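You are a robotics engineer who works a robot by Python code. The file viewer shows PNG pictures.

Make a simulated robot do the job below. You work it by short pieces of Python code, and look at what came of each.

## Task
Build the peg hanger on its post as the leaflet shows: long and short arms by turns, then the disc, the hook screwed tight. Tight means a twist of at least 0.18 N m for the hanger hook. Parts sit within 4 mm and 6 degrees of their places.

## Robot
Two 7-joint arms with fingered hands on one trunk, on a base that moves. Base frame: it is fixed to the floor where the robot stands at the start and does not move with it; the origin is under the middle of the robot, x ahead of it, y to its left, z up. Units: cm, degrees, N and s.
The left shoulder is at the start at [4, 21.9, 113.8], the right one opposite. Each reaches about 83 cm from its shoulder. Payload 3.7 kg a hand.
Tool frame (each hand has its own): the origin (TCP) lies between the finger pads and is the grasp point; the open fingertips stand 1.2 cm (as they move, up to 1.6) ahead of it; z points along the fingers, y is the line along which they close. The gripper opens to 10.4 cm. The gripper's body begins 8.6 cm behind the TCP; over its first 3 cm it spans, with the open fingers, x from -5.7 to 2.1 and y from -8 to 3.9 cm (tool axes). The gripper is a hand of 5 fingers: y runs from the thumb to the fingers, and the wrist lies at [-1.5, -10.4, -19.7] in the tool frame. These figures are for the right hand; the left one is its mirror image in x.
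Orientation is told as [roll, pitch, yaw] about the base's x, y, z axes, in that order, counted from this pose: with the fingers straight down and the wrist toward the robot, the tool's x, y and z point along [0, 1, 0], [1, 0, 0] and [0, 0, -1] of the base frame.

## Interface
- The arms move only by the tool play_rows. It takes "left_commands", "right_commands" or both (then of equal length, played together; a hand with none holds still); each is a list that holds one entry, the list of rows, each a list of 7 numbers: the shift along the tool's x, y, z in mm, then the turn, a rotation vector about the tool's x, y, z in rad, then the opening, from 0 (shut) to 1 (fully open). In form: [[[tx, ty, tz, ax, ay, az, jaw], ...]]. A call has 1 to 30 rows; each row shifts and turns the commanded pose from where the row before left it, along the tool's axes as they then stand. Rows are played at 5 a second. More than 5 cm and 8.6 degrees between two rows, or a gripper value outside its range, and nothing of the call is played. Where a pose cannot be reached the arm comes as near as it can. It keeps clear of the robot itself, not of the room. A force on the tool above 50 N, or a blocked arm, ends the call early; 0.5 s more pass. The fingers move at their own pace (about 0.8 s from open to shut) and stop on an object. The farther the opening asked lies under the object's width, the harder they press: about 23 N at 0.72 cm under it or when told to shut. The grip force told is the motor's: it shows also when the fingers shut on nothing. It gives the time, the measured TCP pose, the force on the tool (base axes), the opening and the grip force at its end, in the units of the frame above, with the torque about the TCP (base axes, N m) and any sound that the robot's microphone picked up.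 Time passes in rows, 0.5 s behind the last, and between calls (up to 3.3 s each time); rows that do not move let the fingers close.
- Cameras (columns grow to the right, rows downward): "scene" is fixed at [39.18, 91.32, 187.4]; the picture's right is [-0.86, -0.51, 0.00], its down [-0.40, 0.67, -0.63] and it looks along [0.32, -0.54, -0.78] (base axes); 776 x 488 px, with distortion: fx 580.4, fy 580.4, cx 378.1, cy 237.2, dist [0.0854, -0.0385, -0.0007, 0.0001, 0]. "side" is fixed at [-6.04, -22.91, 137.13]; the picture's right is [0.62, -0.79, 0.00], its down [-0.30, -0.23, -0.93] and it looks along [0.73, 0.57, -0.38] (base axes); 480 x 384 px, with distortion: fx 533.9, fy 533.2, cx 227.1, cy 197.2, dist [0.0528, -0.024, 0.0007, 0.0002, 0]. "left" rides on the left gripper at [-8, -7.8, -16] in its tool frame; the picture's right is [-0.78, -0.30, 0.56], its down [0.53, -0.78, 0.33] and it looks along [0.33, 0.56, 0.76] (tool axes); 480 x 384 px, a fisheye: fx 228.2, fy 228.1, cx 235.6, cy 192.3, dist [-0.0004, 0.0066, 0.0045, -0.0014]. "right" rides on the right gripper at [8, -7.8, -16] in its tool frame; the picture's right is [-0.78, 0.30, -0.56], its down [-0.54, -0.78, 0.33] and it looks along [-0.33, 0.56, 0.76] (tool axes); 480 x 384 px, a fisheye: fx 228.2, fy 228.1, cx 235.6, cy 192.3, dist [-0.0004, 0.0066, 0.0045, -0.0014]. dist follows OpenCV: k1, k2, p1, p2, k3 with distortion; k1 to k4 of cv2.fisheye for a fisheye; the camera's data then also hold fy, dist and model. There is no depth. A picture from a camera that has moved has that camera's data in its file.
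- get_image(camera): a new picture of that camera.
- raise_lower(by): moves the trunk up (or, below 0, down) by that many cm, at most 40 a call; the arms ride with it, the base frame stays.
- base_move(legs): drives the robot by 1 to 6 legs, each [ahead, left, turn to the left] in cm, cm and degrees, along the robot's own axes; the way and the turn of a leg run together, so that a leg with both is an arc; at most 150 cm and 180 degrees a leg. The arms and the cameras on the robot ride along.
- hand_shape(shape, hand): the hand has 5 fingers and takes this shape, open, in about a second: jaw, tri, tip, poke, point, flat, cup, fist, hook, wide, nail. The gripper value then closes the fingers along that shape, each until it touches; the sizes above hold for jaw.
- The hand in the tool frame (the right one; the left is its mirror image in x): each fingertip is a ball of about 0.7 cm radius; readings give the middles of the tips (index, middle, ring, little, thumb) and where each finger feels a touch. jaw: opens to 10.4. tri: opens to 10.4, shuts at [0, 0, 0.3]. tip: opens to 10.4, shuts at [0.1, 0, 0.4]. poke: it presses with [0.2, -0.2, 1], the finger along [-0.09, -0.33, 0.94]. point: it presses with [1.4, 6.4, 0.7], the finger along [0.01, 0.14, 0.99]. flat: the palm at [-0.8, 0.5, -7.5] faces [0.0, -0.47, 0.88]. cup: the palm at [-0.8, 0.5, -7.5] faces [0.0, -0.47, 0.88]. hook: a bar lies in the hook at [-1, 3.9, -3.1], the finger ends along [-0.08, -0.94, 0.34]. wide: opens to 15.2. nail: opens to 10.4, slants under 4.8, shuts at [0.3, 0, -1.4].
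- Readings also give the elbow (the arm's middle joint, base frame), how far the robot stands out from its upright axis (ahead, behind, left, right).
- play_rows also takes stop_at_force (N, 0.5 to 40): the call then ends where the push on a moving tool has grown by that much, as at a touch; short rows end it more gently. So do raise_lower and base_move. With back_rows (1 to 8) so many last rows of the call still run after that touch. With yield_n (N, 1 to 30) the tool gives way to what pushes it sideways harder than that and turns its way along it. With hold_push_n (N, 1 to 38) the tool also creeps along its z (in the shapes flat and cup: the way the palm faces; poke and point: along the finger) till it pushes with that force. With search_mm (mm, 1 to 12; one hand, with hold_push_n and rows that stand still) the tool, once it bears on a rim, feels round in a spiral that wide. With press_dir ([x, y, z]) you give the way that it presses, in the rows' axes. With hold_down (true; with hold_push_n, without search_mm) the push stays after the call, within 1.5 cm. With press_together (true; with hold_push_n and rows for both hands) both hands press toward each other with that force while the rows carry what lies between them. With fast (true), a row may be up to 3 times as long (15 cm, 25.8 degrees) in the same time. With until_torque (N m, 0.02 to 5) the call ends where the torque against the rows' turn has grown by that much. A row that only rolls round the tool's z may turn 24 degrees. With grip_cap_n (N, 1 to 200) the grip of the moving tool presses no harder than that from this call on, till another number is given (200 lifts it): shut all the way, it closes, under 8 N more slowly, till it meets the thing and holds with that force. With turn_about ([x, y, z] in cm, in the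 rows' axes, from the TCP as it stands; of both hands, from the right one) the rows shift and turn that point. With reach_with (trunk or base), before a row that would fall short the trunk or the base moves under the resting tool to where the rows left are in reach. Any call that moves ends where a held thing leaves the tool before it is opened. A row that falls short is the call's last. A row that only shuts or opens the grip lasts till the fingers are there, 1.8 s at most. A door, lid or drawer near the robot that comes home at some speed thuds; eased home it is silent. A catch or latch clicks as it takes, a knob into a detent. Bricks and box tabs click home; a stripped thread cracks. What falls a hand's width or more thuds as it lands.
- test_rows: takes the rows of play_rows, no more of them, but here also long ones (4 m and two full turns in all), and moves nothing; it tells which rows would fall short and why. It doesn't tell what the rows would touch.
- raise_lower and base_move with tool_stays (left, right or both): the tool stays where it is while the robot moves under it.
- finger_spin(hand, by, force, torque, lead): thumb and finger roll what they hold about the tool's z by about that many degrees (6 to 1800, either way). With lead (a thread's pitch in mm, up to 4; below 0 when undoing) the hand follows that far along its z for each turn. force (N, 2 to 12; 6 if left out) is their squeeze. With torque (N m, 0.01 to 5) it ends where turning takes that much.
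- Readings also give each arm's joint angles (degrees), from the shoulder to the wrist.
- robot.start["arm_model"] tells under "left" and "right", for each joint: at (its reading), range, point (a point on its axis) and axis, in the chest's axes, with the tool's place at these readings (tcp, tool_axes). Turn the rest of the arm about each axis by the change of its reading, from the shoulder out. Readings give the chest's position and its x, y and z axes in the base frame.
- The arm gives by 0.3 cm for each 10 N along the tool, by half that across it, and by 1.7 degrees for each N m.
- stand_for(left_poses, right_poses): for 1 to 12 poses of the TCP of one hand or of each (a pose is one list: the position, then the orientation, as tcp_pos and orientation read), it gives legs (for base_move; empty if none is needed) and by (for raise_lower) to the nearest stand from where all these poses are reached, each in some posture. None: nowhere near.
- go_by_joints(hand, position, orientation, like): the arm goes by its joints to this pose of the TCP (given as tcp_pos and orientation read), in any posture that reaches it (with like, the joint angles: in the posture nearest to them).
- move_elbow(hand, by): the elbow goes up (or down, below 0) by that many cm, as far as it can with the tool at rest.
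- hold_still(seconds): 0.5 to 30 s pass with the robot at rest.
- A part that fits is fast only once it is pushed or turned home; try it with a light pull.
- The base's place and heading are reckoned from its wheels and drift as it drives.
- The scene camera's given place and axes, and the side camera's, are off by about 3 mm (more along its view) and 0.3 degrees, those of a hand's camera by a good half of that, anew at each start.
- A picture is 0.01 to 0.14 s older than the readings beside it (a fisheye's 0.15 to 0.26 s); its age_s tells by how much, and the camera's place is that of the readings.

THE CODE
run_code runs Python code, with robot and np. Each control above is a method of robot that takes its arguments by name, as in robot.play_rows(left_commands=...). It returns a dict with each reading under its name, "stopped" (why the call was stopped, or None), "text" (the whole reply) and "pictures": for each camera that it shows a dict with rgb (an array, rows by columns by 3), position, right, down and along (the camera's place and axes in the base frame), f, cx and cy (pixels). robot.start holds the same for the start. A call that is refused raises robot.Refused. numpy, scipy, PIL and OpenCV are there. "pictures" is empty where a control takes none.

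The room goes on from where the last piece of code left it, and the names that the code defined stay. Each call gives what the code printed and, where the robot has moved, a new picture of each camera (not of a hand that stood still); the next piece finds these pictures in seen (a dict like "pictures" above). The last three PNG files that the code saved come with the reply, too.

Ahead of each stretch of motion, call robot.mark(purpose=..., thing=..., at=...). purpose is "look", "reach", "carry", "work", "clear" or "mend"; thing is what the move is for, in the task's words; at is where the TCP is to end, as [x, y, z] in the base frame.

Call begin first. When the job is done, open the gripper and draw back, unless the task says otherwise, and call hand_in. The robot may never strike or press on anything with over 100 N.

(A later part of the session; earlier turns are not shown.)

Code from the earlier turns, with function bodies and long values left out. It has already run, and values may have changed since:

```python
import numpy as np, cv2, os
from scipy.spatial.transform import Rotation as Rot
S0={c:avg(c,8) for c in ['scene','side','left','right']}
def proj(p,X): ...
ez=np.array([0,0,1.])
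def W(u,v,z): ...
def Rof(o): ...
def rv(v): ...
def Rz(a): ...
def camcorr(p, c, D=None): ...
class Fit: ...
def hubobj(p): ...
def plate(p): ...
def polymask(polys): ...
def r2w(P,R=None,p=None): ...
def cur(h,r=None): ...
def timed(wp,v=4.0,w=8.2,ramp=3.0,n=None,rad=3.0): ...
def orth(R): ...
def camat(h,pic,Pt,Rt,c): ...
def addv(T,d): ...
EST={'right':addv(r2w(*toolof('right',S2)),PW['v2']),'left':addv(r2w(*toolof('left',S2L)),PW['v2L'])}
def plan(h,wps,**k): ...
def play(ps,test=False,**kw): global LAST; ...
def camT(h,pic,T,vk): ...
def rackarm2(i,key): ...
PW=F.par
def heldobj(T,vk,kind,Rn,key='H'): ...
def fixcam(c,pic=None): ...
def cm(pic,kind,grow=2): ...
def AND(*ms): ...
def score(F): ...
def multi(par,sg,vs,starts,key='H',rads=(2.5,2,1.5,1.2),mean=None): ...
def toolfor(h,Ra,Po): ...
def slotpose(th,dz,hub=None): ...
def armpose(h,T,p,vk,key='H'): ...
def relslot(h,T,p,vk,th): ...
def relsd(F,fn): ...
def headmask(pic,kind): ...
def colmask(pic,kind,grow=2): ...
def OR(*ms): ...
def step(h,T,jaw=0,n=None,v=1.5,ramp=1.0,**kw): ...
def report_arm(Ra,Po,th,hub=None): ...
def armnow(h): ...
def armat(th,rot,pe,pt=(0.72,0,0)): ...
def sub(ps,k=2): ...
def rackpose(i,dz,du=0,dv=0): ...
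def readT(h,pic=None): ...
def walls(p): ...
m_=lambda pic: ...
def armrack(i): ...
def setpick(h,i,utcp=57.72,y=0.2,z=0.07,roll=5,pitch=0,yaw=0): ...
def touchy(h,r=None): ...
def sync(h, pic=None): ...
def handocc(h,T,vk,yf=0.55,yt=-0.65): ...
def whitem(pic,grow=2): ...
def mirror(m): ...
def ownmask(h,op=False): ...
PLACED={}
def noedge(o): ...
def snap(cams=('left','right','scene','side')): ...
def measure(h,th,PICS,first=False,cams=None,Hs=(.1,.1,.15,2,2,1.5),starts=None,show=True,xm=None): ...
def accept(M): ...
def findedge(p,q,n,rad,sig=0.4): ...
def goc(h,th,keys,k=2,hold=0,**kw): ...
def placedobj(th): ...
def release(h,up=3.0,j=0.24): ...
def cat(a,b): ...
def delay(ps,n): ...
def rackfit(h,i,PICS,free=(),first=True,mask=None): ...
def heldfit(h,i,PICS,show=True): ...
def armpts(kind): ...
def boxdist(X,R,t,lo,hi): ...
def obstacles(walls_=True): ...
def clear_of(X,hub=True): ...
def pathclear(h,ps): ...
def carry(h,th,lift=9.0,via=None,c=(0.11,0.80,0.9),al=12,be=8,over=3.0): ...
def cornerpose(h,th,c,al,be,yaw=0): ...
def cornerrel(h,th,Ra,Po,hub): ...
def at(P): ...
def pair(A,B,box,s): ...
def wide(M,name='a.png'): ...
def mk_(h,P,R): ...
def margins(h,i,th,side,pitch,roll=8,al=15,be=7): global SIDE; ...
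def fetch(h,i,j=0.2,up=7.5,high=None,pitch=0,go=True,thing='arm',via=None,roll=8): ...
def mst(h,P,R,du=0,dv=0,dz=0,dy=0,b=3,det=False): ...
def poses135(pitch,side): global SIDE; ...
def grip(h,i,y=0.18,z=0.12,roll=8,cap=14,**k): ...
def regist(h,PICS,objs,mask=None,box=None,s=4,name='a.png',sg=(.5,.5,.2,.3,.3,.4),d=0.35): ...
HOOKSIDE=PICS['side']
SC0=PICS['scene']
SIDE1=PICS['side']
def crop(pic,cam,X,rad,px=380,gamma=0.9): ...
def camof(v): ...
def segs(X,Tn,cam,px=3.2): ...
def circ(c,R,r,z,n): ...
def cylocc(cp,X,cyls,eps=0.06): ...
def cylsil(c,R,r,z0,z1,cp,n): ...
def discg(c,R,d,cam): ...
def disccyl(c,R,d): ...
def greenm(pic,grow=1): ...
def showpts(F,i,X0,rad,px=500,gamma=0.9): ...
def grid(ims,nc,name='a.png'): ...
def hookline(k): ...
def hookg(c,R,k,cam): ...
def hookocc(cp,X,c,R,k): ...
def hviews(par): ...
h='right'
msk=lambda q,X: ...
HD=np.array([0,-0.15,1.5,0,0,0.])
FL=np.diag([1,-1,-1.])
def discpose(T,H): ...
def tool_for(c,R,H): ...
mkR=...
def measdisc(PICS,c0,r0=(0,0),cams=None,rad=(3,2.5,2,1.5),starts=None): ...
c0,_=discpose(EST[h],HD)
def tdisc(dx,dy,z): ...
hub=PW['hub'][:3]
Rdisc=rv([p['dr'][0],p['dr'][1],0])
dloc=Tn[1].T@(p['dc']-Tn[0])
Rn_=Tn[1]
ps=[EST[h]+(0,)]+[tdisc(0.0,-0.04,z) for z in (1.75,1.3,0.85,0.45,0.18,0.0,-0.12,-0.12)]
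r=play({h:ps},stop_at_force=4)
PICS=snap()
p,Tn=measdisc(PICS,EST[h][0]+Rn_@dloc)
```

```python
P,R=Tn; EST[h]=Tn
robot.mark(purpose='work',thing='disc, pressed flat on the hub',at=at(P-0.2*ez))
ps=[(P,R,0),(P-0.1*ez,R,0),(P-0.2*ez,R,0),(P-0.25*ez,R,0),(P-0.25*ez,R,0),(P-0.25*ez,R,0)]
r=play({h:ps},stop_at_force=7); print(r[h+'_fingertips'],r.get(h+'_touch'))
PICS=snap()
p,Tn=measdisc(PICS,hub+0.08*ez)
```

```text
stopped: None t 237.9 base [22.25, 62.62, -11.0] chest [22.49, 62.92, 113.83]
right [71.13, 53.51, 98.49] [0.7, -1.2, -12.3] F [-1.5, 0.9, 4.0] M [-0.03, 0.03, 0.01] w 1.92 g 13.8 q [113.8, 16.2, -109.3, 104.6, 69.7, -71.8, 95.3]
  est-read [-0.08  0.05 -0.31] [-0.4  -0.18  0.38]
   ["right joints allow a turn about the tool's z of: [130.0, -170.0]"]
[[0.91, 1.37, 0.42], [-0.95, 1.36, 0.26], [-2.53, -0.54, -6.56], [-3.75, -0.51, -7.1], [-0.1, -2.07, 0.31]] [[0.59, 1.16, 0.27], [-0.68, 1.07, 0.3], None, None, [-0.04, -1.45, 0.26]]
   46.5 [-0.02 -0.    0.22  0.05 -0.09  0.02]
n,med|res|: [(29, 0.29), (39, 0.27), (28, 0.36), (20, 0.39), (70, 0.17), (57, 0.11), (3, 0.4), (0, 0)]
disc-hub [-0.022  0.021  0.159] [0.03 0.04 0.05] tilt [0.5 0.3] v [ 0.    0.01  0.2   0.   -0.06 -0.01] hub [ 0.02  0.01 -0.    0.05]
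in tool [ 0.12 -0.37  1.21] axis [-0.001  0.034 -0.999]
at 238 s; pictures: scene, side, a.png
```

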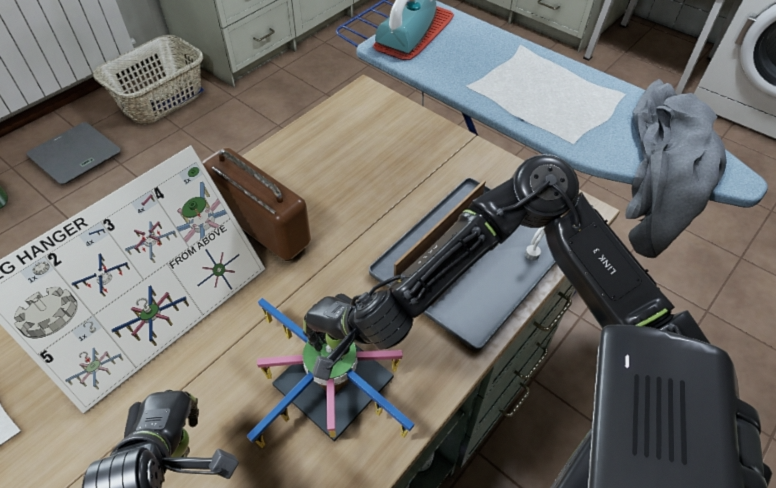

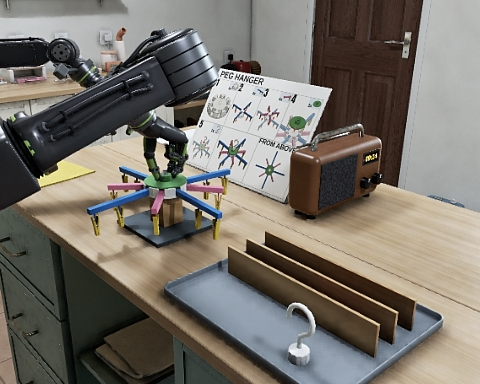

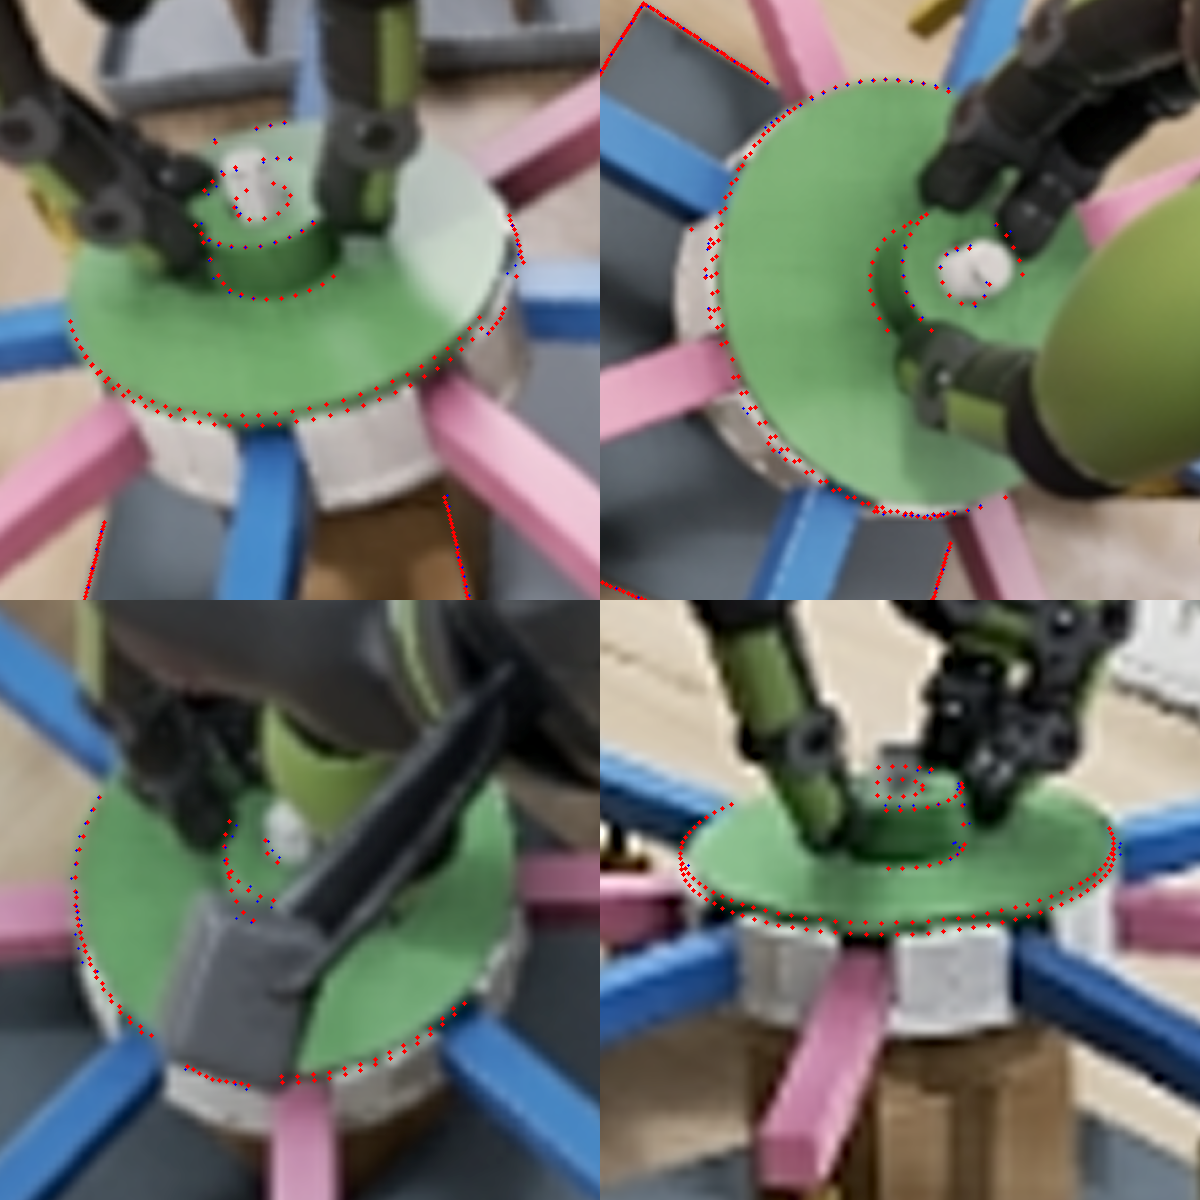

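```python
EST['right']=Tn; PW['hub']=p['hub'].copy(); DISC=p['dc'].copy()
def overlay(pic,cam,T,h,rad=9,px=700,zt=-0.1,yo=-0.15):
    P,R=T; im,A=crop(pic,cam,P+R@np.array([0,-1,-5.]),rad,px,0.6); im=np.ascontiguousarray(im)
    def dr(X,col,r_=2):
        for u in proj(cam,P+np.array(X,float)@R.T)@A[:,:2].T+A[:,2]: cv2.circle(im,(int(u[0]),int(u[1])),r_,col,-1)
    C=hookline(PW['hk'])[0]; dr(np.c_[C[:,0],np.full(len(C),yo),1.5-zt-C[:,2]],(255,0,0),3)
    dr([[0,0,-z] for z in range(0,12)],(0,255,255)); dr([[0,y,-7.5] for y in range(-4,5)],(255,255,0)); dr([[0,y,0] for y in range(-4,5)],(255,255,0))
    return im
ims=[overlay(HOOKSIDE,camcorr(HOOKSIDE,PW['side']),EST['left'],'left')]
ims.append(overlay(PICS['side'],camcorr(PICS['side'],PW['side']),EST['right'],'right'))
s=robot.start
for hh in ('left','right'):
    T0=(np.array(s[hh+'_tcp_pos']),Rof(s[hh+'_orientation'])); print(hh,T0[0],s[hh+'_orientation'])
    ims.append(overlay(S0['side'],camcorr(S0['side'],PW['side']),T0,hh) if hh=='left' else overlay(S0['scene'],camcorr(S0['scene'],PW['scene']),T0,hh))
grid(ims,2)
```

```text
left [ 42.11  35.89 116.67] [-0.1, 0.0, 0.0]
right [ 36.06  -2.02 126.17] [0.0, 0.1, 0.0]
at 238 s; pictures: a.png
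```

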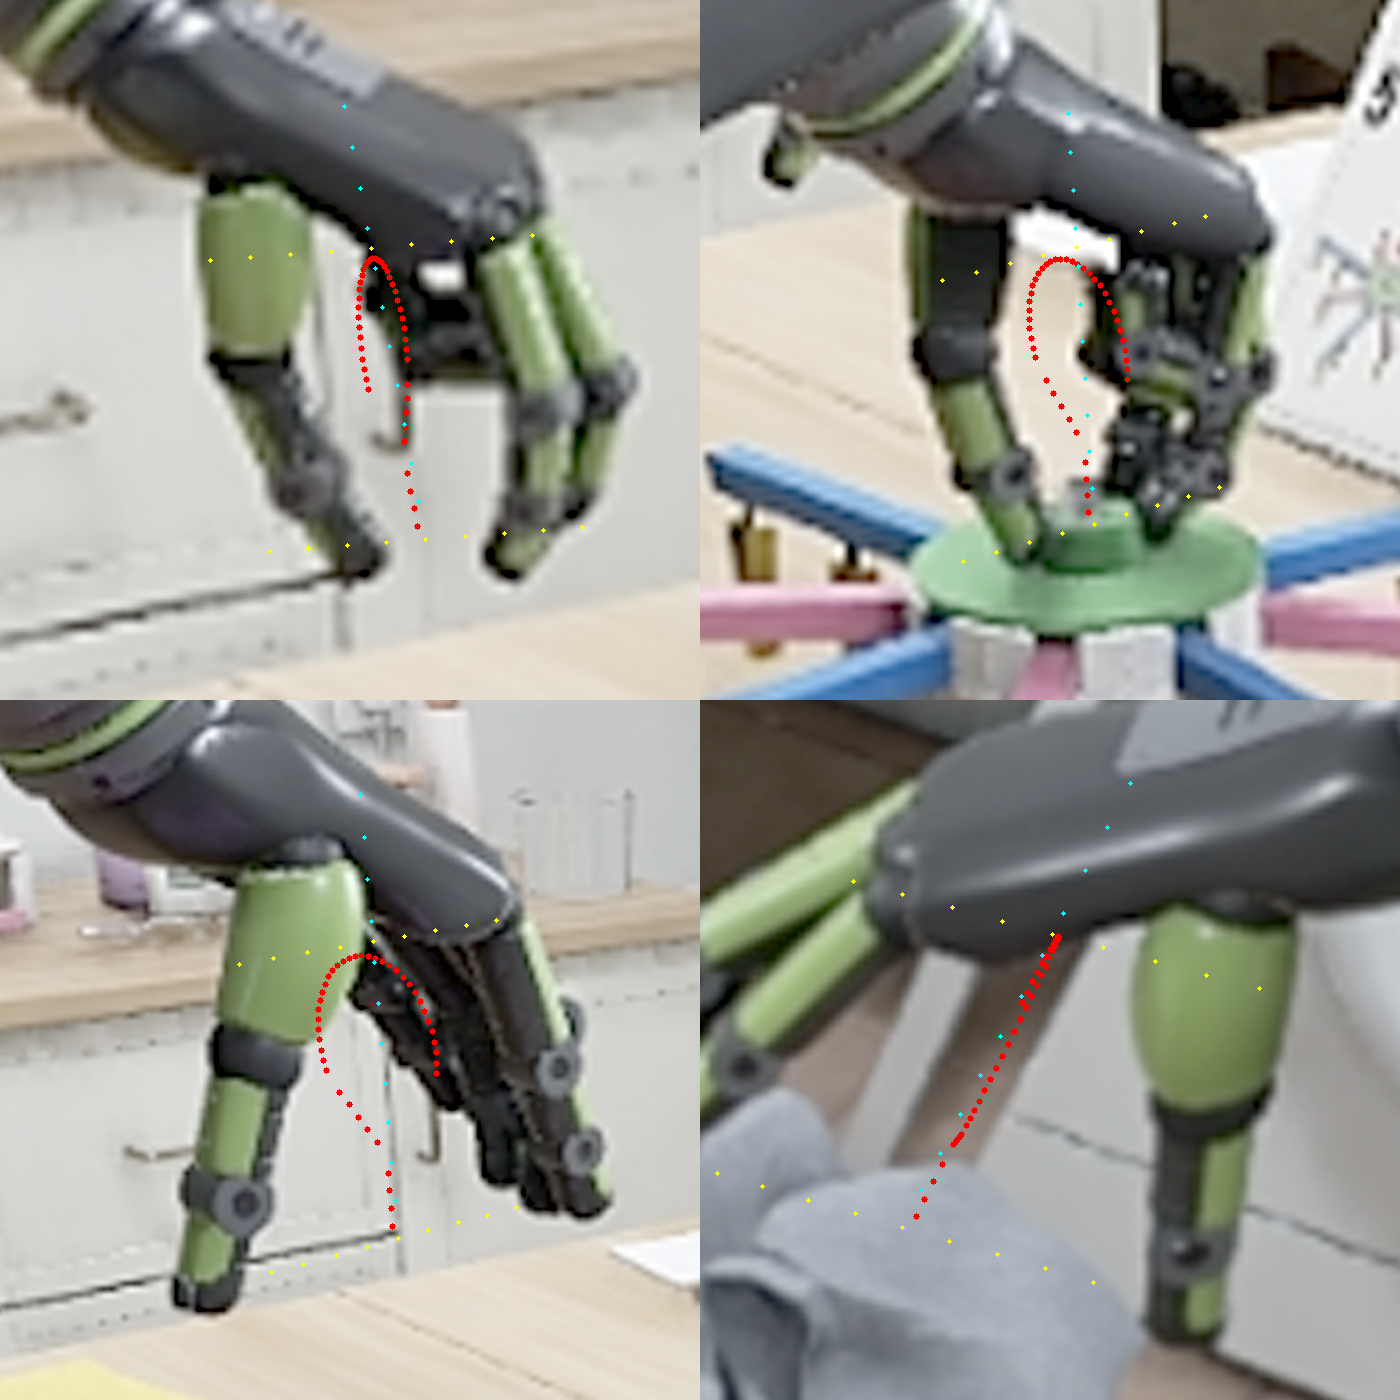

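```python
h='right'; sync(h); P,R=EST[h]
HK=PW['hc'][:3].copy(); Rk=Rof([0,0,PW['hc'][3]+90]); CN=np.array([-0.22,-0.12,0])   # nut axis in the tool frame
Pk=HK+1.56*ez-Rk@CN; Pp=Pk+10*ez
p1=[(P,R,0),(P+0.2*ez,R,0.42)]+timed([(P+0.2*ez,R,0.42),(P+4.5*ez,R,0.42)],v=3.8,ramp=2)[1:]
p2=timed([p1[-1][:2]+(1.0,),(np.r_[Pp[:2],102.0],Rk,0.5,3.0),(Pp,Rk,0.45)],v=3.8,w=8.2,ramp=3)
print([mk_(h,x[0],x[1]) for x in p2],mk_(h,Pk,Rk))
r=play({h:p1+p2[1:]+[(Pk+5*ez,Rk,0.45),(Pk,Rk,0.45)]},test=True)
if 'every row' in r['text']:
    robot.mark(purpose='clear',thing='disc on the hub',at=at(p1[-1][0]))
    play({h:p1})
    robot.mark(purpose='reach',thing='hook on the tray',at=at(Pk))
    r=robot.hand_shape(shape='jaw',hand='right'); LAST=r
    r=play({h:p2+[p2[-1]]}); print(r[h+'_fingertips'],r['right_elbow'])
    PICS=snap()
```

```text
[39, 40, 39, 41, 39, 39, 40, 40, 40, 40, 40, 40, 40, 35, 34, 32, 34, 35, 35] 42
25 rows; every row is in reach
stopped: None t 239.4 base [22.25, 62.61, -11.0] chest [22.56, 62.88, 113.8]
right [70.85, 53.45, 102.66] [0.6, -1.2, -12.3] F [-0.2, -0.4, 0.4] M [-0.01, -0.03, 0.04] w 4.4 g 0.1 q [117.2, 16.9, -105.5, 103.4, 74.8, -74.7, 91.2]
  est-read [0.2  0.12 0.22] [-0.02 -0.09  0.11]
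   ["right joints allow a turn about the tool's z of: [110.0, -160.0]"]
stopped: None t 245.3 base [22.25, 62.61, -11.0] chest [22.21, 62.7, 113.94]
right [49.5, 7.8, 98.24] [0.0, 0.0, -11.2] F [0.6, -0.2, -0.2] M [0.01, 0.03, 0.0] w 4.64 g 0.0 q [130.2, 105.8, -113.2, 114.0, 80.6, -72.0, 9.8]
  est-read [ 0.07 -0.3   0.31] [0.   0.   0.19]
   ["right joints allow a turn about the tool's z of: [160.0, -170.0]"]
[[0.57, 2.97, 0.34], [-1.14, 3.1, 0.41], [-2.71, 3.17, 0.02], [-4.3, 3.26, -1.29], [0.0, -3.13, 0.27]] [11.21, 10.9, 108.98]
at 245 s; pictures: scene, right, side
```

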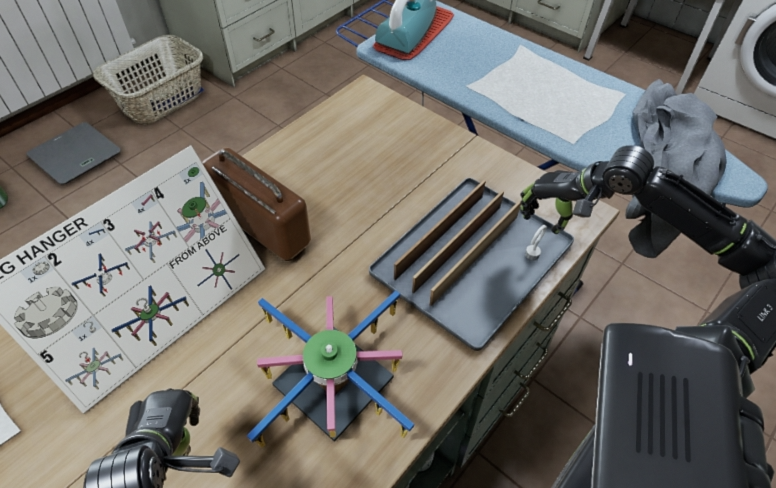

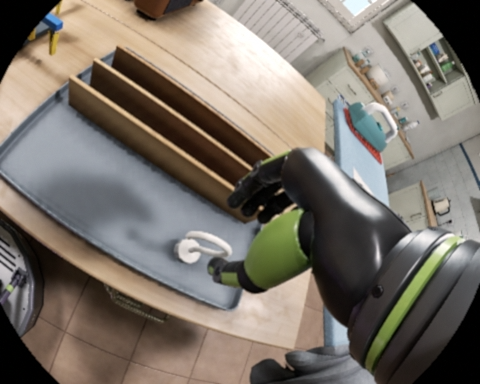

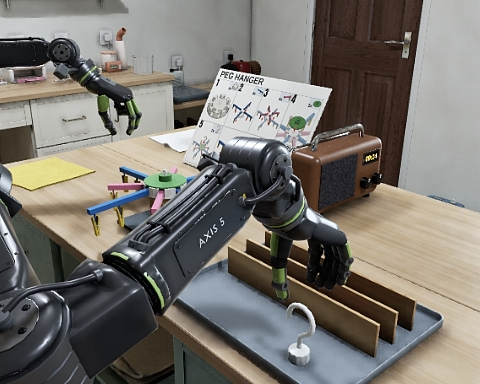

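```python
mkJ=polymask([[(205,255),(235,255),(250,232),(246,222),(224,208),(225,190),(260,155),(300,140),(480,200),(480,384),(340,384),(310,285),(255,298),(210,285)]])
def reghook(PICS,mk=mkJ,starts=True,rad=7):
    T=EST[h]; pic=PICS[h]; par=dict(PW); par['v']=np.zeros(6); cf=camT(h,pic,T,'v'); cam0=cf(par); Rh=Rz(PW['hc'][3])
    msk=lambda q,X: mk(q,X)&~hookocc(cam0['position'],X,PW['hc'][:3],Rh,PW['hk'])
    vs=[(pic,cf,[lambda p:hookg(p['hc'][:3],Rz(p['hc'][3]),p['hk'],cam0),walls],msk)]
    F=multi(par,{'v':[.4,.4,.25,.25,.25,.25]},vs,[[0]*6]+([[.3,0,0,0,0,0],[-.3,0,0,0,0,0],[0,.3,0,0,0,0],[0,-.3,0,0,0,0]] if starts else []),key='v',rads=(4,3,2,1.5,1.2)); print(F.par['v'].round(2),F.sd['v'].round(2))
    return F,addv(T,F.par['v'])
F,Tn=reghook(PICS); im=showpts(F,0,HK+4*ez,10,750)
cam=camat(h,PICS[h],*Tn,PW[h]); im2,A=crop(PICS[h],cam,HK+4*ez,10,750); im2=np.ascontiguousarray(im2)
cs=camcorr(SIDE1,PW['side']); im3,A3=crop(SIDE1,cs,HK+2*ez,8,750); im3=np.ascontiguousarray(im3)
cc=camcorr(SC0,PW['scene']); im4,A4=crop(SC0,cc,HK+2*ez,8,750); im4=np.ascontiguousarray(im4)
for I_,c_,A_ in ((im2,cam,A),(im3,cs,A3),(im4,cc,A4)):
  for u_,z_,col in ((43.5,87.0,(255,0,0)),(43.0,88.3,(0,255,0)),(42.5,88.3,(255,255,0))):
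    for u in proj(c_,np.array([W(u_,v_,z_) for v_ in np.arange(10,26,1.)]))@A_[:,:2].T+A_[:,2]: cv2.circle(I_,(int(u[0]),int(u[1])),2,col,-1)
grid([im,im2,im3,im4],2)
```

```text
219.4 [-0.04  0.42  0.06  0.09 -0.02  0.15]
   219.4 [-0.04  0.42  0.06  0.09 -0.02  0.15]
   219.4 [-0.04  0.42  0.06  0.09 -0.02  0.15]
   219.4 [-0.04  0.42  0.06  0.09 -0.02  0.15]
   219.4 [-0.04  0.42  0.06  0.09 -0.02  0.15]
[-0.04  0.42  0.06  0.09 -0.02  0.15] [0.02 0.05 0.05 0.13 0.13 0.09]
at 245 s; pictures: a.png
```

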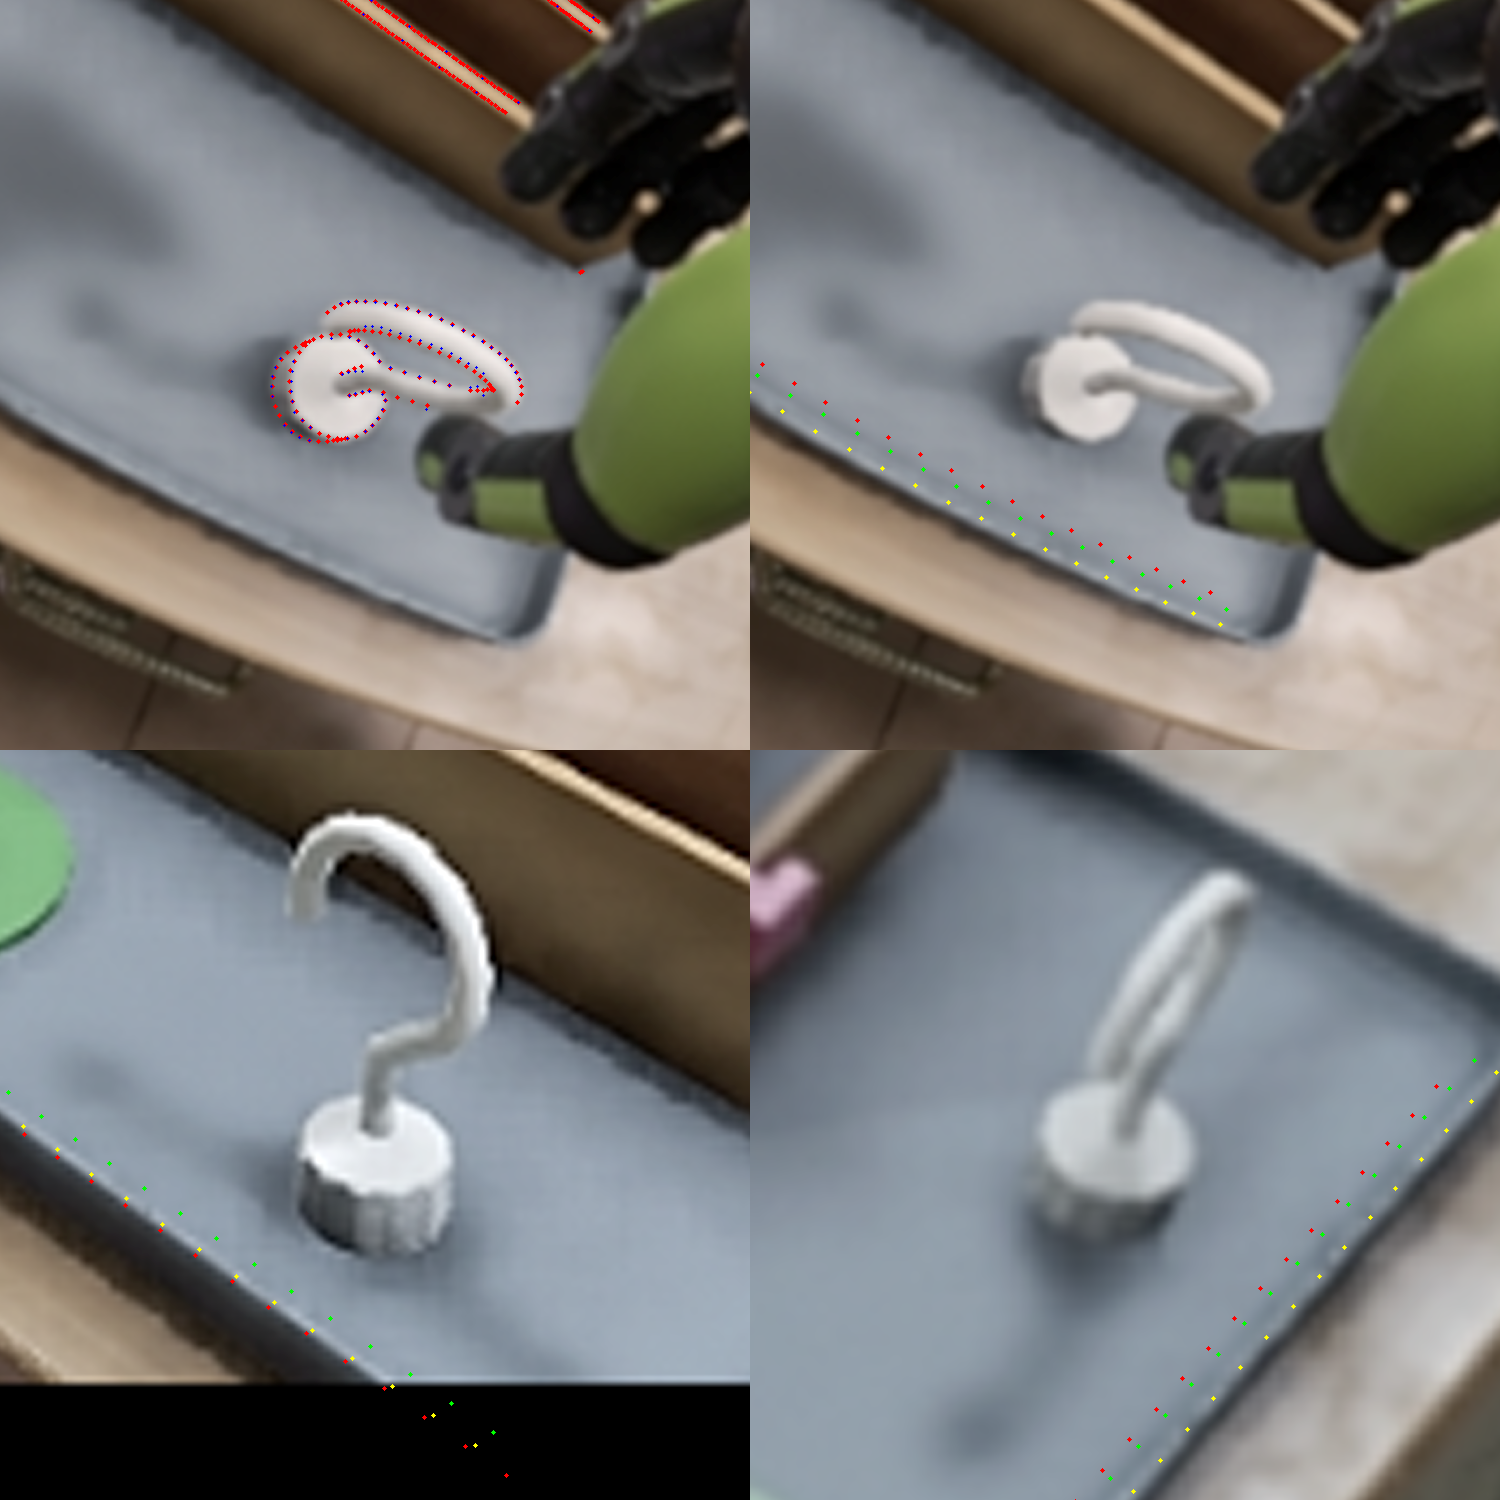

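```python
EST[h]=Tn
ps=plan(h,[(Pk+8.6*ez,Rk,0.43,0.5),(Pk+1.0*ez,Rk,0.43)],v=2.4,ramp=2)
r=play({h:ps+[ps[-1]]}); print(r[h+'_fingertips'],r.get(h+'_touch'))
PICS=snap(['right','scene','side'])
mkJ2=polymask([[(208,252),(235,250),(250,232),(262,215),(262,200),(224,212),(225,190),(260,155),(300,140),(480,200),(480,384),(340,384),(310,285),(255,298),(210,285)]])
F,Tn=reghook(PICS,mkJ2)
cs=camcorr(PICS['side'],PW['side']); cc=camcorr(PICS['scene'],PW['scene'])
grid([showpts(F,0,HK+3*ez,7,700,0.7),crop(PICS['side'],cs,HK+6*ez,8,700,0.6)[0],crop(PICS['scene'],cc,HK+6*ez,8,700,0.6)[0]],2)
```

```text
stopped: None t 246.9 base [22.25, 62.61, -11.0] chest [22.29, 62.69, 113.57]
right [49.4, 7.23, 89.25] [0.0, 0.0, -11.2] F [0.0, 0.2, -0.1] M [0.0, 0.0, -0.01] w 4.5 g 0.1 q [125.6, 108.4, -125.4, 113.1, 74.2, -56.4, 9.3]
  est-read [0.17 0.27 0.3 ] [0.   0.   0.19]
   ["right joints allow a turn about the tool's z of: [160.0, -180.0]"]
[[0.57, 2.97, 0.34], [-1.13, 3.01, 0.37], [-2.74, 2.94, -0.03], [-4.32, 3.23, -1.22], [-0.07, -3.04, 0.32]] None
   142.9 [-0.07  0.09  0.1   0.11  0.19  0.07]
   142.9 [-0.07  0.09  0.1   0.11  0.19  0.07]
   140.4 [-0.17  0.01  0.14  0.15  0.15  0.1 ]
   142.9 [-0.07  0.09  0.1   0.11  0.19  0.07]
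   140.2 [-0.16  0.02  0.14  0.14  0.16  0.09]
[-0.07  0.09  0.1   0.11  0.19  0.07] [0.03 0.04 0.05 0.11 0.14 0.11]
at 247 s; pictures: scene, right, side, a.png
```

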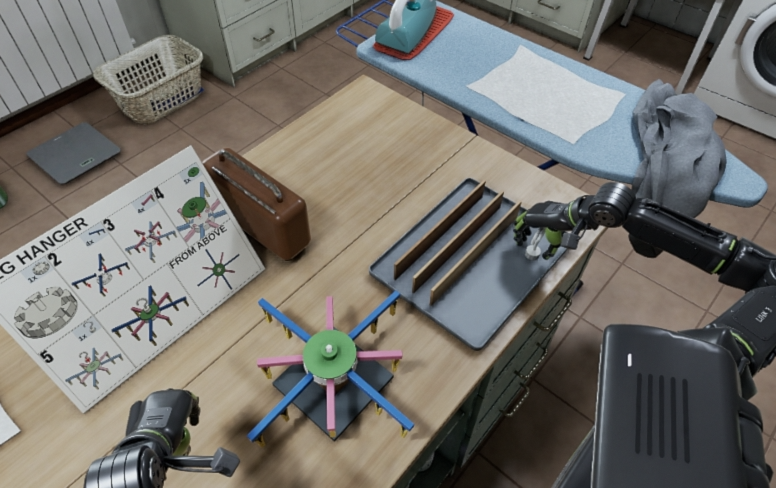

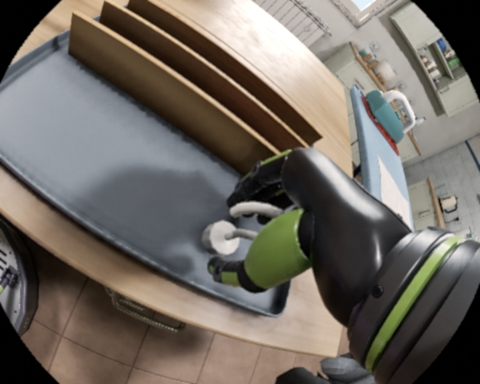

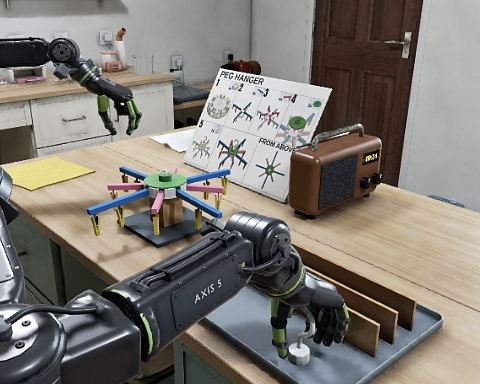

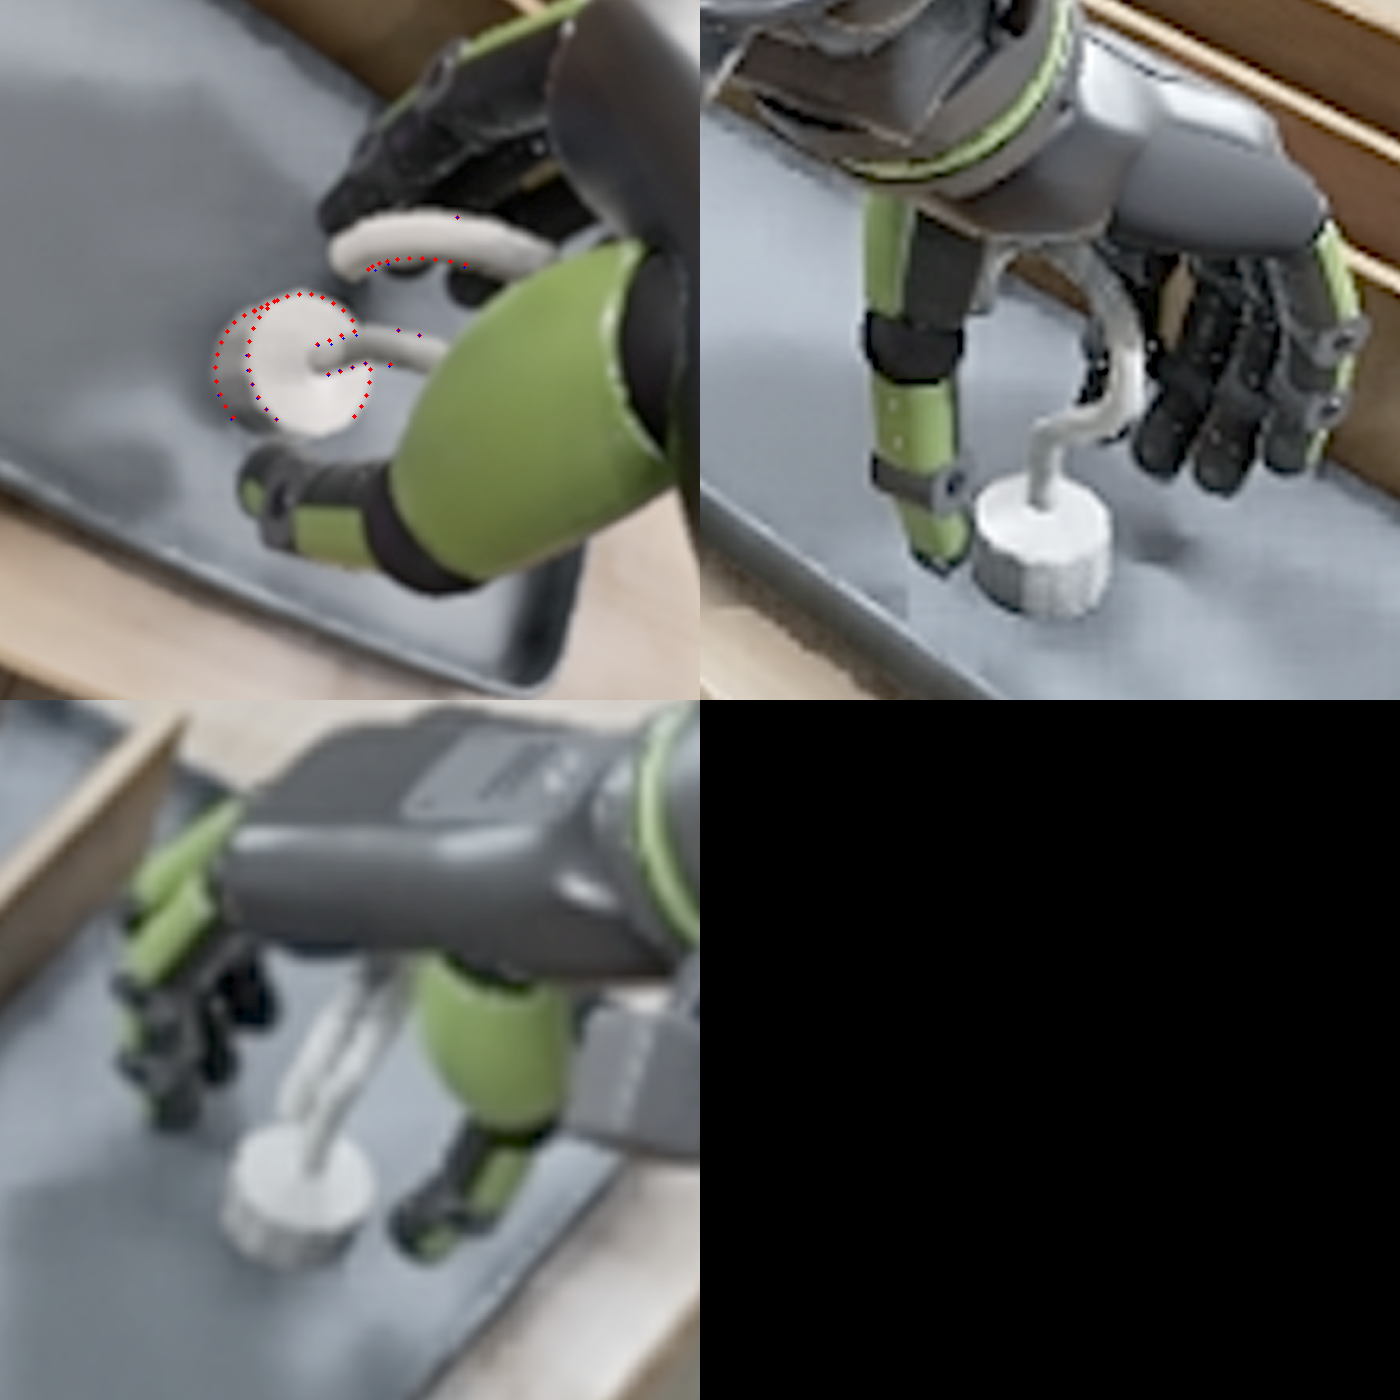

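```python
EST[h]=Tn; Pk=HK+1.47*ez-Rk@CN; j=0.43
ps=[EST[h]+(j,),(Pk+0.6*ez,Rk,j),(Pk+0.2*ez,Rk,j),(Pk,Rk,j),(Pk,Rk,j)]
r=play({h:ps},stop_at_force=2); print(r[h+'_fingertips'],r.get(h+'_touch'))
P0=PICS; PICS=snap(['right','scene','side'])
F,Tn=reghook(PICS,mkJ2,False)
def hookview(pic,cam,c,R,rad=7,px=600,dz=4,gamma=0.7):
    im,A=crop(pic,cam,c+dz*R[:,2],rad,px,gamma); im=np.ascontiguousarray(im); X=hookg(c,R,PW['hk'],cam)[0].mean(1); X=X[~hookocc(cam['position'],X,c,R,PW['hk'])]
    for u in proj(cam,X)@A[:,:2].T+A[:,2]: cv2.circle(im,(int(round(u[0])),int(round(u[1]))),2,(255,0,0),-1)
    return im
Rh=Rz(PW['hc'][3])
grid([hookview(PICS[h],camat(h,PICS[h],*Tn,PW[h]),HK,Rh),hookview(PICS['side'],cs,HK,Rh),hookview(PICS['scene'],cc,HK,Rh)],2)
```

```text
stopped: None t 247.9 base [22.25, 62.61, -11.0] chest [22.33, 62.6, 113.88]
right [49.71, 7.01, 88.1] [0.0, 0.0, -11.2] F [-0.8, 0.4, 0.1] M [0.0, 0.0, 0.01] w 4.5 g 0.1 q [123.4, 107.4, -126.6, 111.9, 73.8, -52.8, 9.6]
  est-read [-0.14  0.48  0.36] [0.   0.   0.19]
   ["right joints allow a turn about the tool's z of: [160.0, -180.0]"]
[[0.57, 2.97, 0.34], [-1.13, 3.01, 0.37], [-2.74, 2.94, -0.03], [-4.32, 3.23, -1.22], [-0.07, -3.04, 0.32]] None
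   131.0 [ 0.08 -0.05  0.09  0.03  0.19 -0.  ]
[ 0.08 -0.05  0.09  0.03  0.19 -0.  ] [0.03 0.03 0.04 0.11 0.15 0.09]
at 248 s; pictures: scene, right, side, a.png
```

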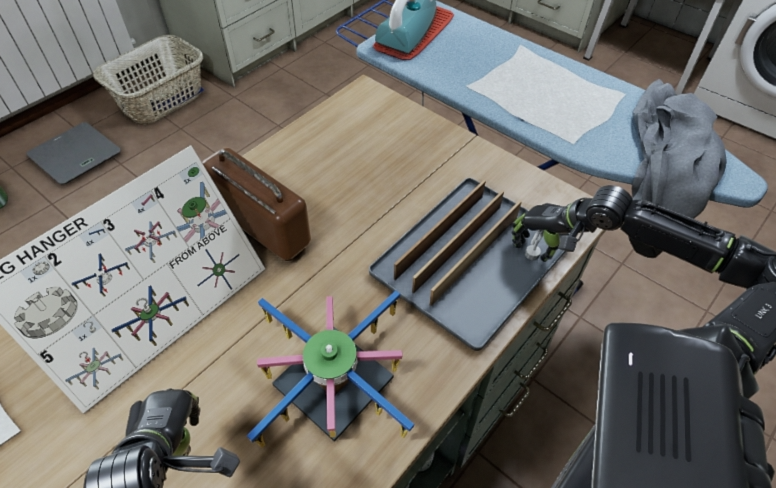

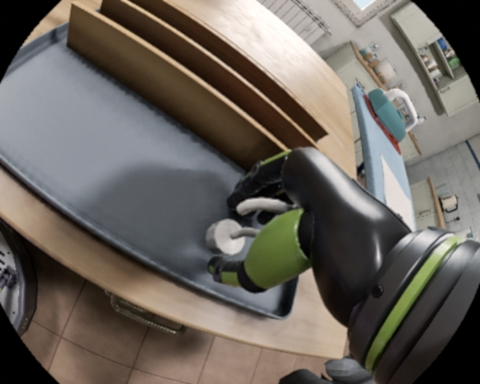

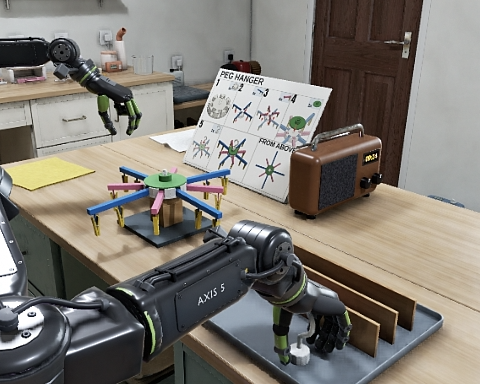

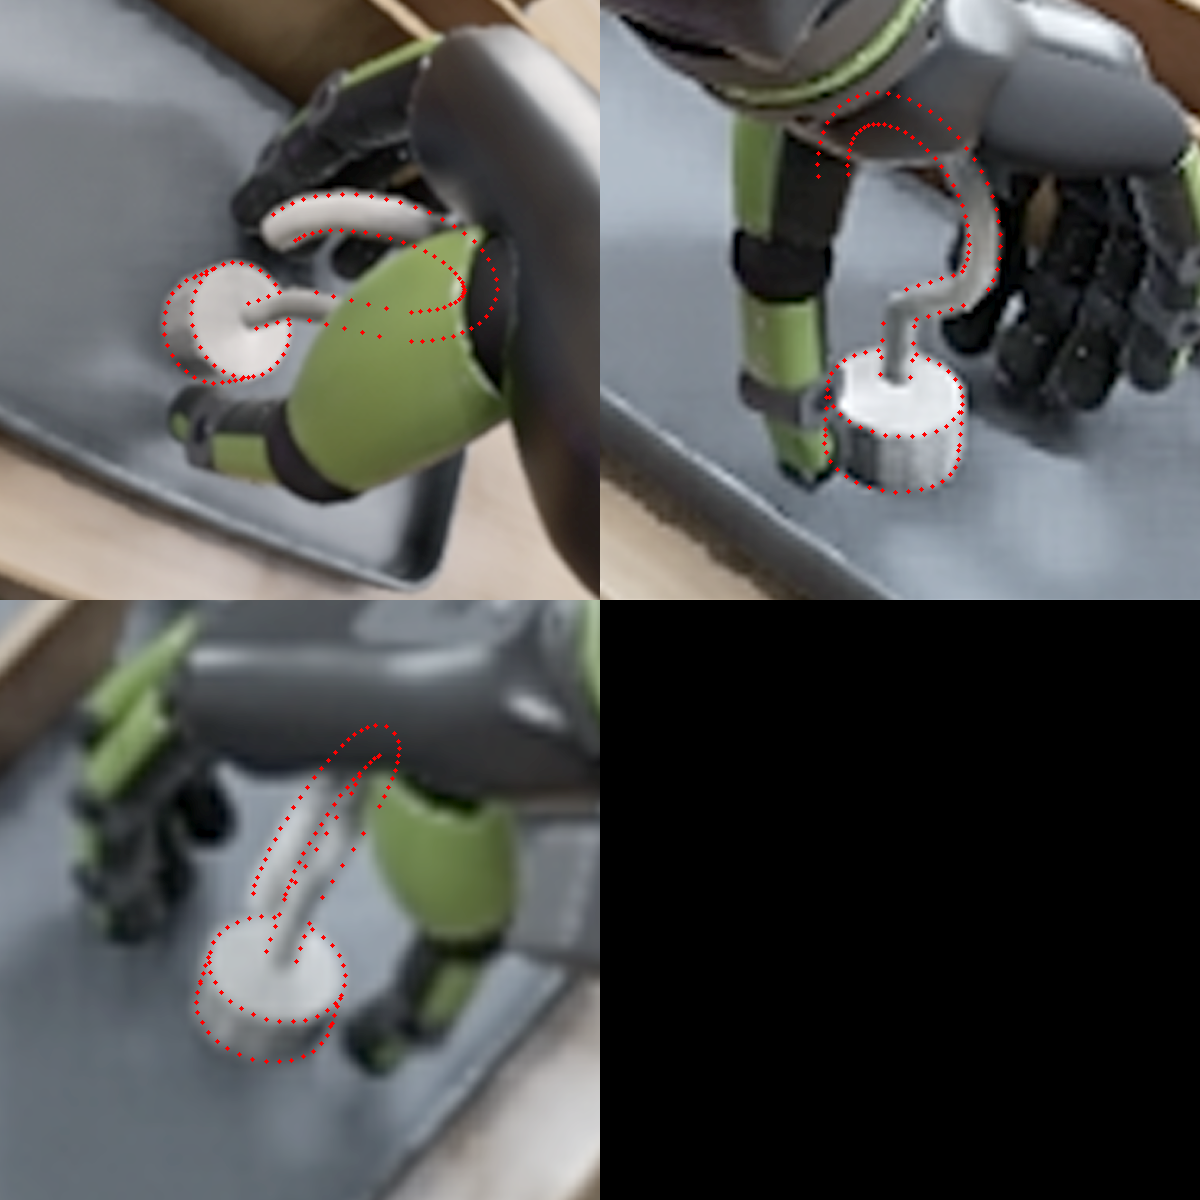

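```python
EST[h]=Tn; Pk=HK+1.41*ez-Rk@CN
ps=[EST[h]+(j,),(Pk,Rk,j),(Pk,Rk,0.33),(Pk,Rk,0.0),(Pk,Rk,0.0)]
r=play({h:ps},grip_cap_n=12); print(r[h+'_fingertips'],r.get(h+'_touch'))
PICS=snap(['right','scene','side'])
mkH=polymask([[(210,250),(235,250),(250,232),(262,215),(300,200),(480,200),(480,384),(340,384),(310,285),(255,298),(212,275)]])
def meashook(PICS,c0,R0,reg,cams=None,sg=(.3,.3,.3,3,3,5),show=True,rad=7,mk=mkH,yf=1.0,yt=-1.5,first=False):
    # reg(cam0,c,pic): -> (objects,mask) that register camera c
    cams=cams or list(PICS); T=EST['right']; To=EST['left']; par=dict(PW); par['v']=np.zeros(6); par['vo']=np.zeros(6); par['k']=np.zeros(6); st={'p':par}
    pose=lambda p: addv((c0,R0),p['k']); oc=handocc('right',T,'v',yf,yt); vd=[];vh=[]
    for c in cams:
        pic=PICS[c]; cf=camT('right',pic,T,'v') if c=='right' else camT('left',pic,To,'vo') if c=='left' else fixcam(c,pic); cam0=cf(par)
        vis=(lambda cam0:lambda q,X:~hookocc(cam0['position'],X,*pose(st['p']),PW['hk']))(cam0)
        own=mk if c=='right' else ownmask('left') if c=='left' else (lambda q,X:np.ones(len(q),bool))
        vd.append((pic,cf,[(lambda cam0:lambda p:hookg(*pose(p),p['hk'],cam0))(cam0)]+([] if c=='right' else [oc]),AND(vis,own,whitem(pic,2) if c!='right' else own)))
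        o=reg(cam0,c,pic,st)
        if o: vh.append((pic,cf,o[0]+([] if c=='right' else [oc]),AND(o[1],vis,mkR if c=='right' else own)))
    S={'v':[.3,.3,.3,.25,.25,.25],'vo':[.08]*6,'dc':[.04,.04,.03],'hub':[.03,.03,.01,.7]}; m0=dict(par)
    if vh:
        par=multi(par,S,vh,[[0]*6]+([[.25,0,0,0,0,0],[-.25,0,0,0,0,0],[0,.25,0,0,0,0],[0,-.25,0,0,0,0]] if first else []),key='v',rads=(4,3,2,1.5)).par
        if HOLD: par['k'][:3]+=par['v'][:3]; m0['k']=par['k'].copy()
        st['p']=par
    F=Fit(par,{'k':list(sg)},vd,mean=m0); par=F.solve((4,3,2.5,2),verbose=False); st['p']=par
    F=Fit(par,dict(S,k=list(sg)),vd+vh,mean=m0); p=F.solve((2,1.5,1.2)); st['p']=p; c,R=pose(p); Tn=addv(T,p['v'])
    print('k',p['k'].round(2),F.sd['k'].round(2),'v',p['v'].round(2)); print('nut in tool',(Tn[1].T@(c-Tn[0])).round(2),'axis in tool',np.degrees(Tn[1].T@R[:,2])[:2].round(1),'ring dir in tool',np.degrees(np.arctan2(*(Tn[1].T@R[:,0])[1::-1])).round(1),'| tilt',np.degrees(R[:2,2]).round(1),'ring yaw',np.degrees(np.arctan2(R[1,0],R[0,0])).round(1))
    if show:
        ims=[]
        for i in range(len(cams)):
            a=showpts(F,i,c+2.5*ez,rad,600,0.75)
            for j_ in range(len(vh)):
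                if vh[j_][0] is vd[i][0]:
                    b=showpts(F,len(cams)+j_,c+2.5*ez,rad,600,0.75); m=((b[...,0]==255)&(b[...,1]==0))|((b[...,2]==255)&(b[...,1]==0)); a[m]=b[m]
            ims.append(a)
        grid(ims,2)
    return p,(c,R),Tn
HOLD=False
regrack=lambda cam0,c,pic,st: ([walls],lambda q,X:np.ones(len(q),bool)) if c=='right' else None
p,HP,Tn=meashook(PICS,HK,Rh,regrack)
```

```text
stopped: None t 249.9 base [22.25, 62.61, -11.0] chest [22.32, 62.6, 113.88]
right [49.6, 7.11, 87.9] [0.0, 0.0, -11.2] F [0.7, 0.4, -0.8] M [-0.01, -0.02, 0.0] w 2.14 g 8.6 q [123.1, 107.7, -126.7, 112.2, 73.4, -52.5, 9.7]
  est-read [-0.03  0.39  0.5 ] [0.   0.   0.19]
   ["right joints allow a turn about the tool's z of: [150.0, -180.0]"]
[[0.55, 1.62, 0.38], [-1.09, 1.69, 0.45], [-2.68, 1.1, 0.01], [-4.32, 1.21, -1.19], [0.0, -2.23, 0.31]] [[0.53, 1.09, 0.36], [-0.91, 1.12, 0.37], None, None, [-0.1, -1.54, 0.23]]
   105.5 [-0.07 -0.01 -0.04  0.03  0.12 -0.03]
n,med|res|: [(37, 0.2), (16, 0.71), (15, 0.22), (111, 0.09)]
k [-0.08 -0.03  0.04  0.24 -0.22 -0.32] [0.05 0.05 0.06 0.83 0.7  2.51] v [-0.05  0.   -0.05  0.02  0.13 -0.04]
nut in tool [-0.26 -0.14  1.33] axis in tool [-0.3 -0.3] ring dir in tool -179.7 | tilt [-0.2 -0.2] ring yaw -101.0
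at 250 s; pictures: scene, right, side, a.png
```

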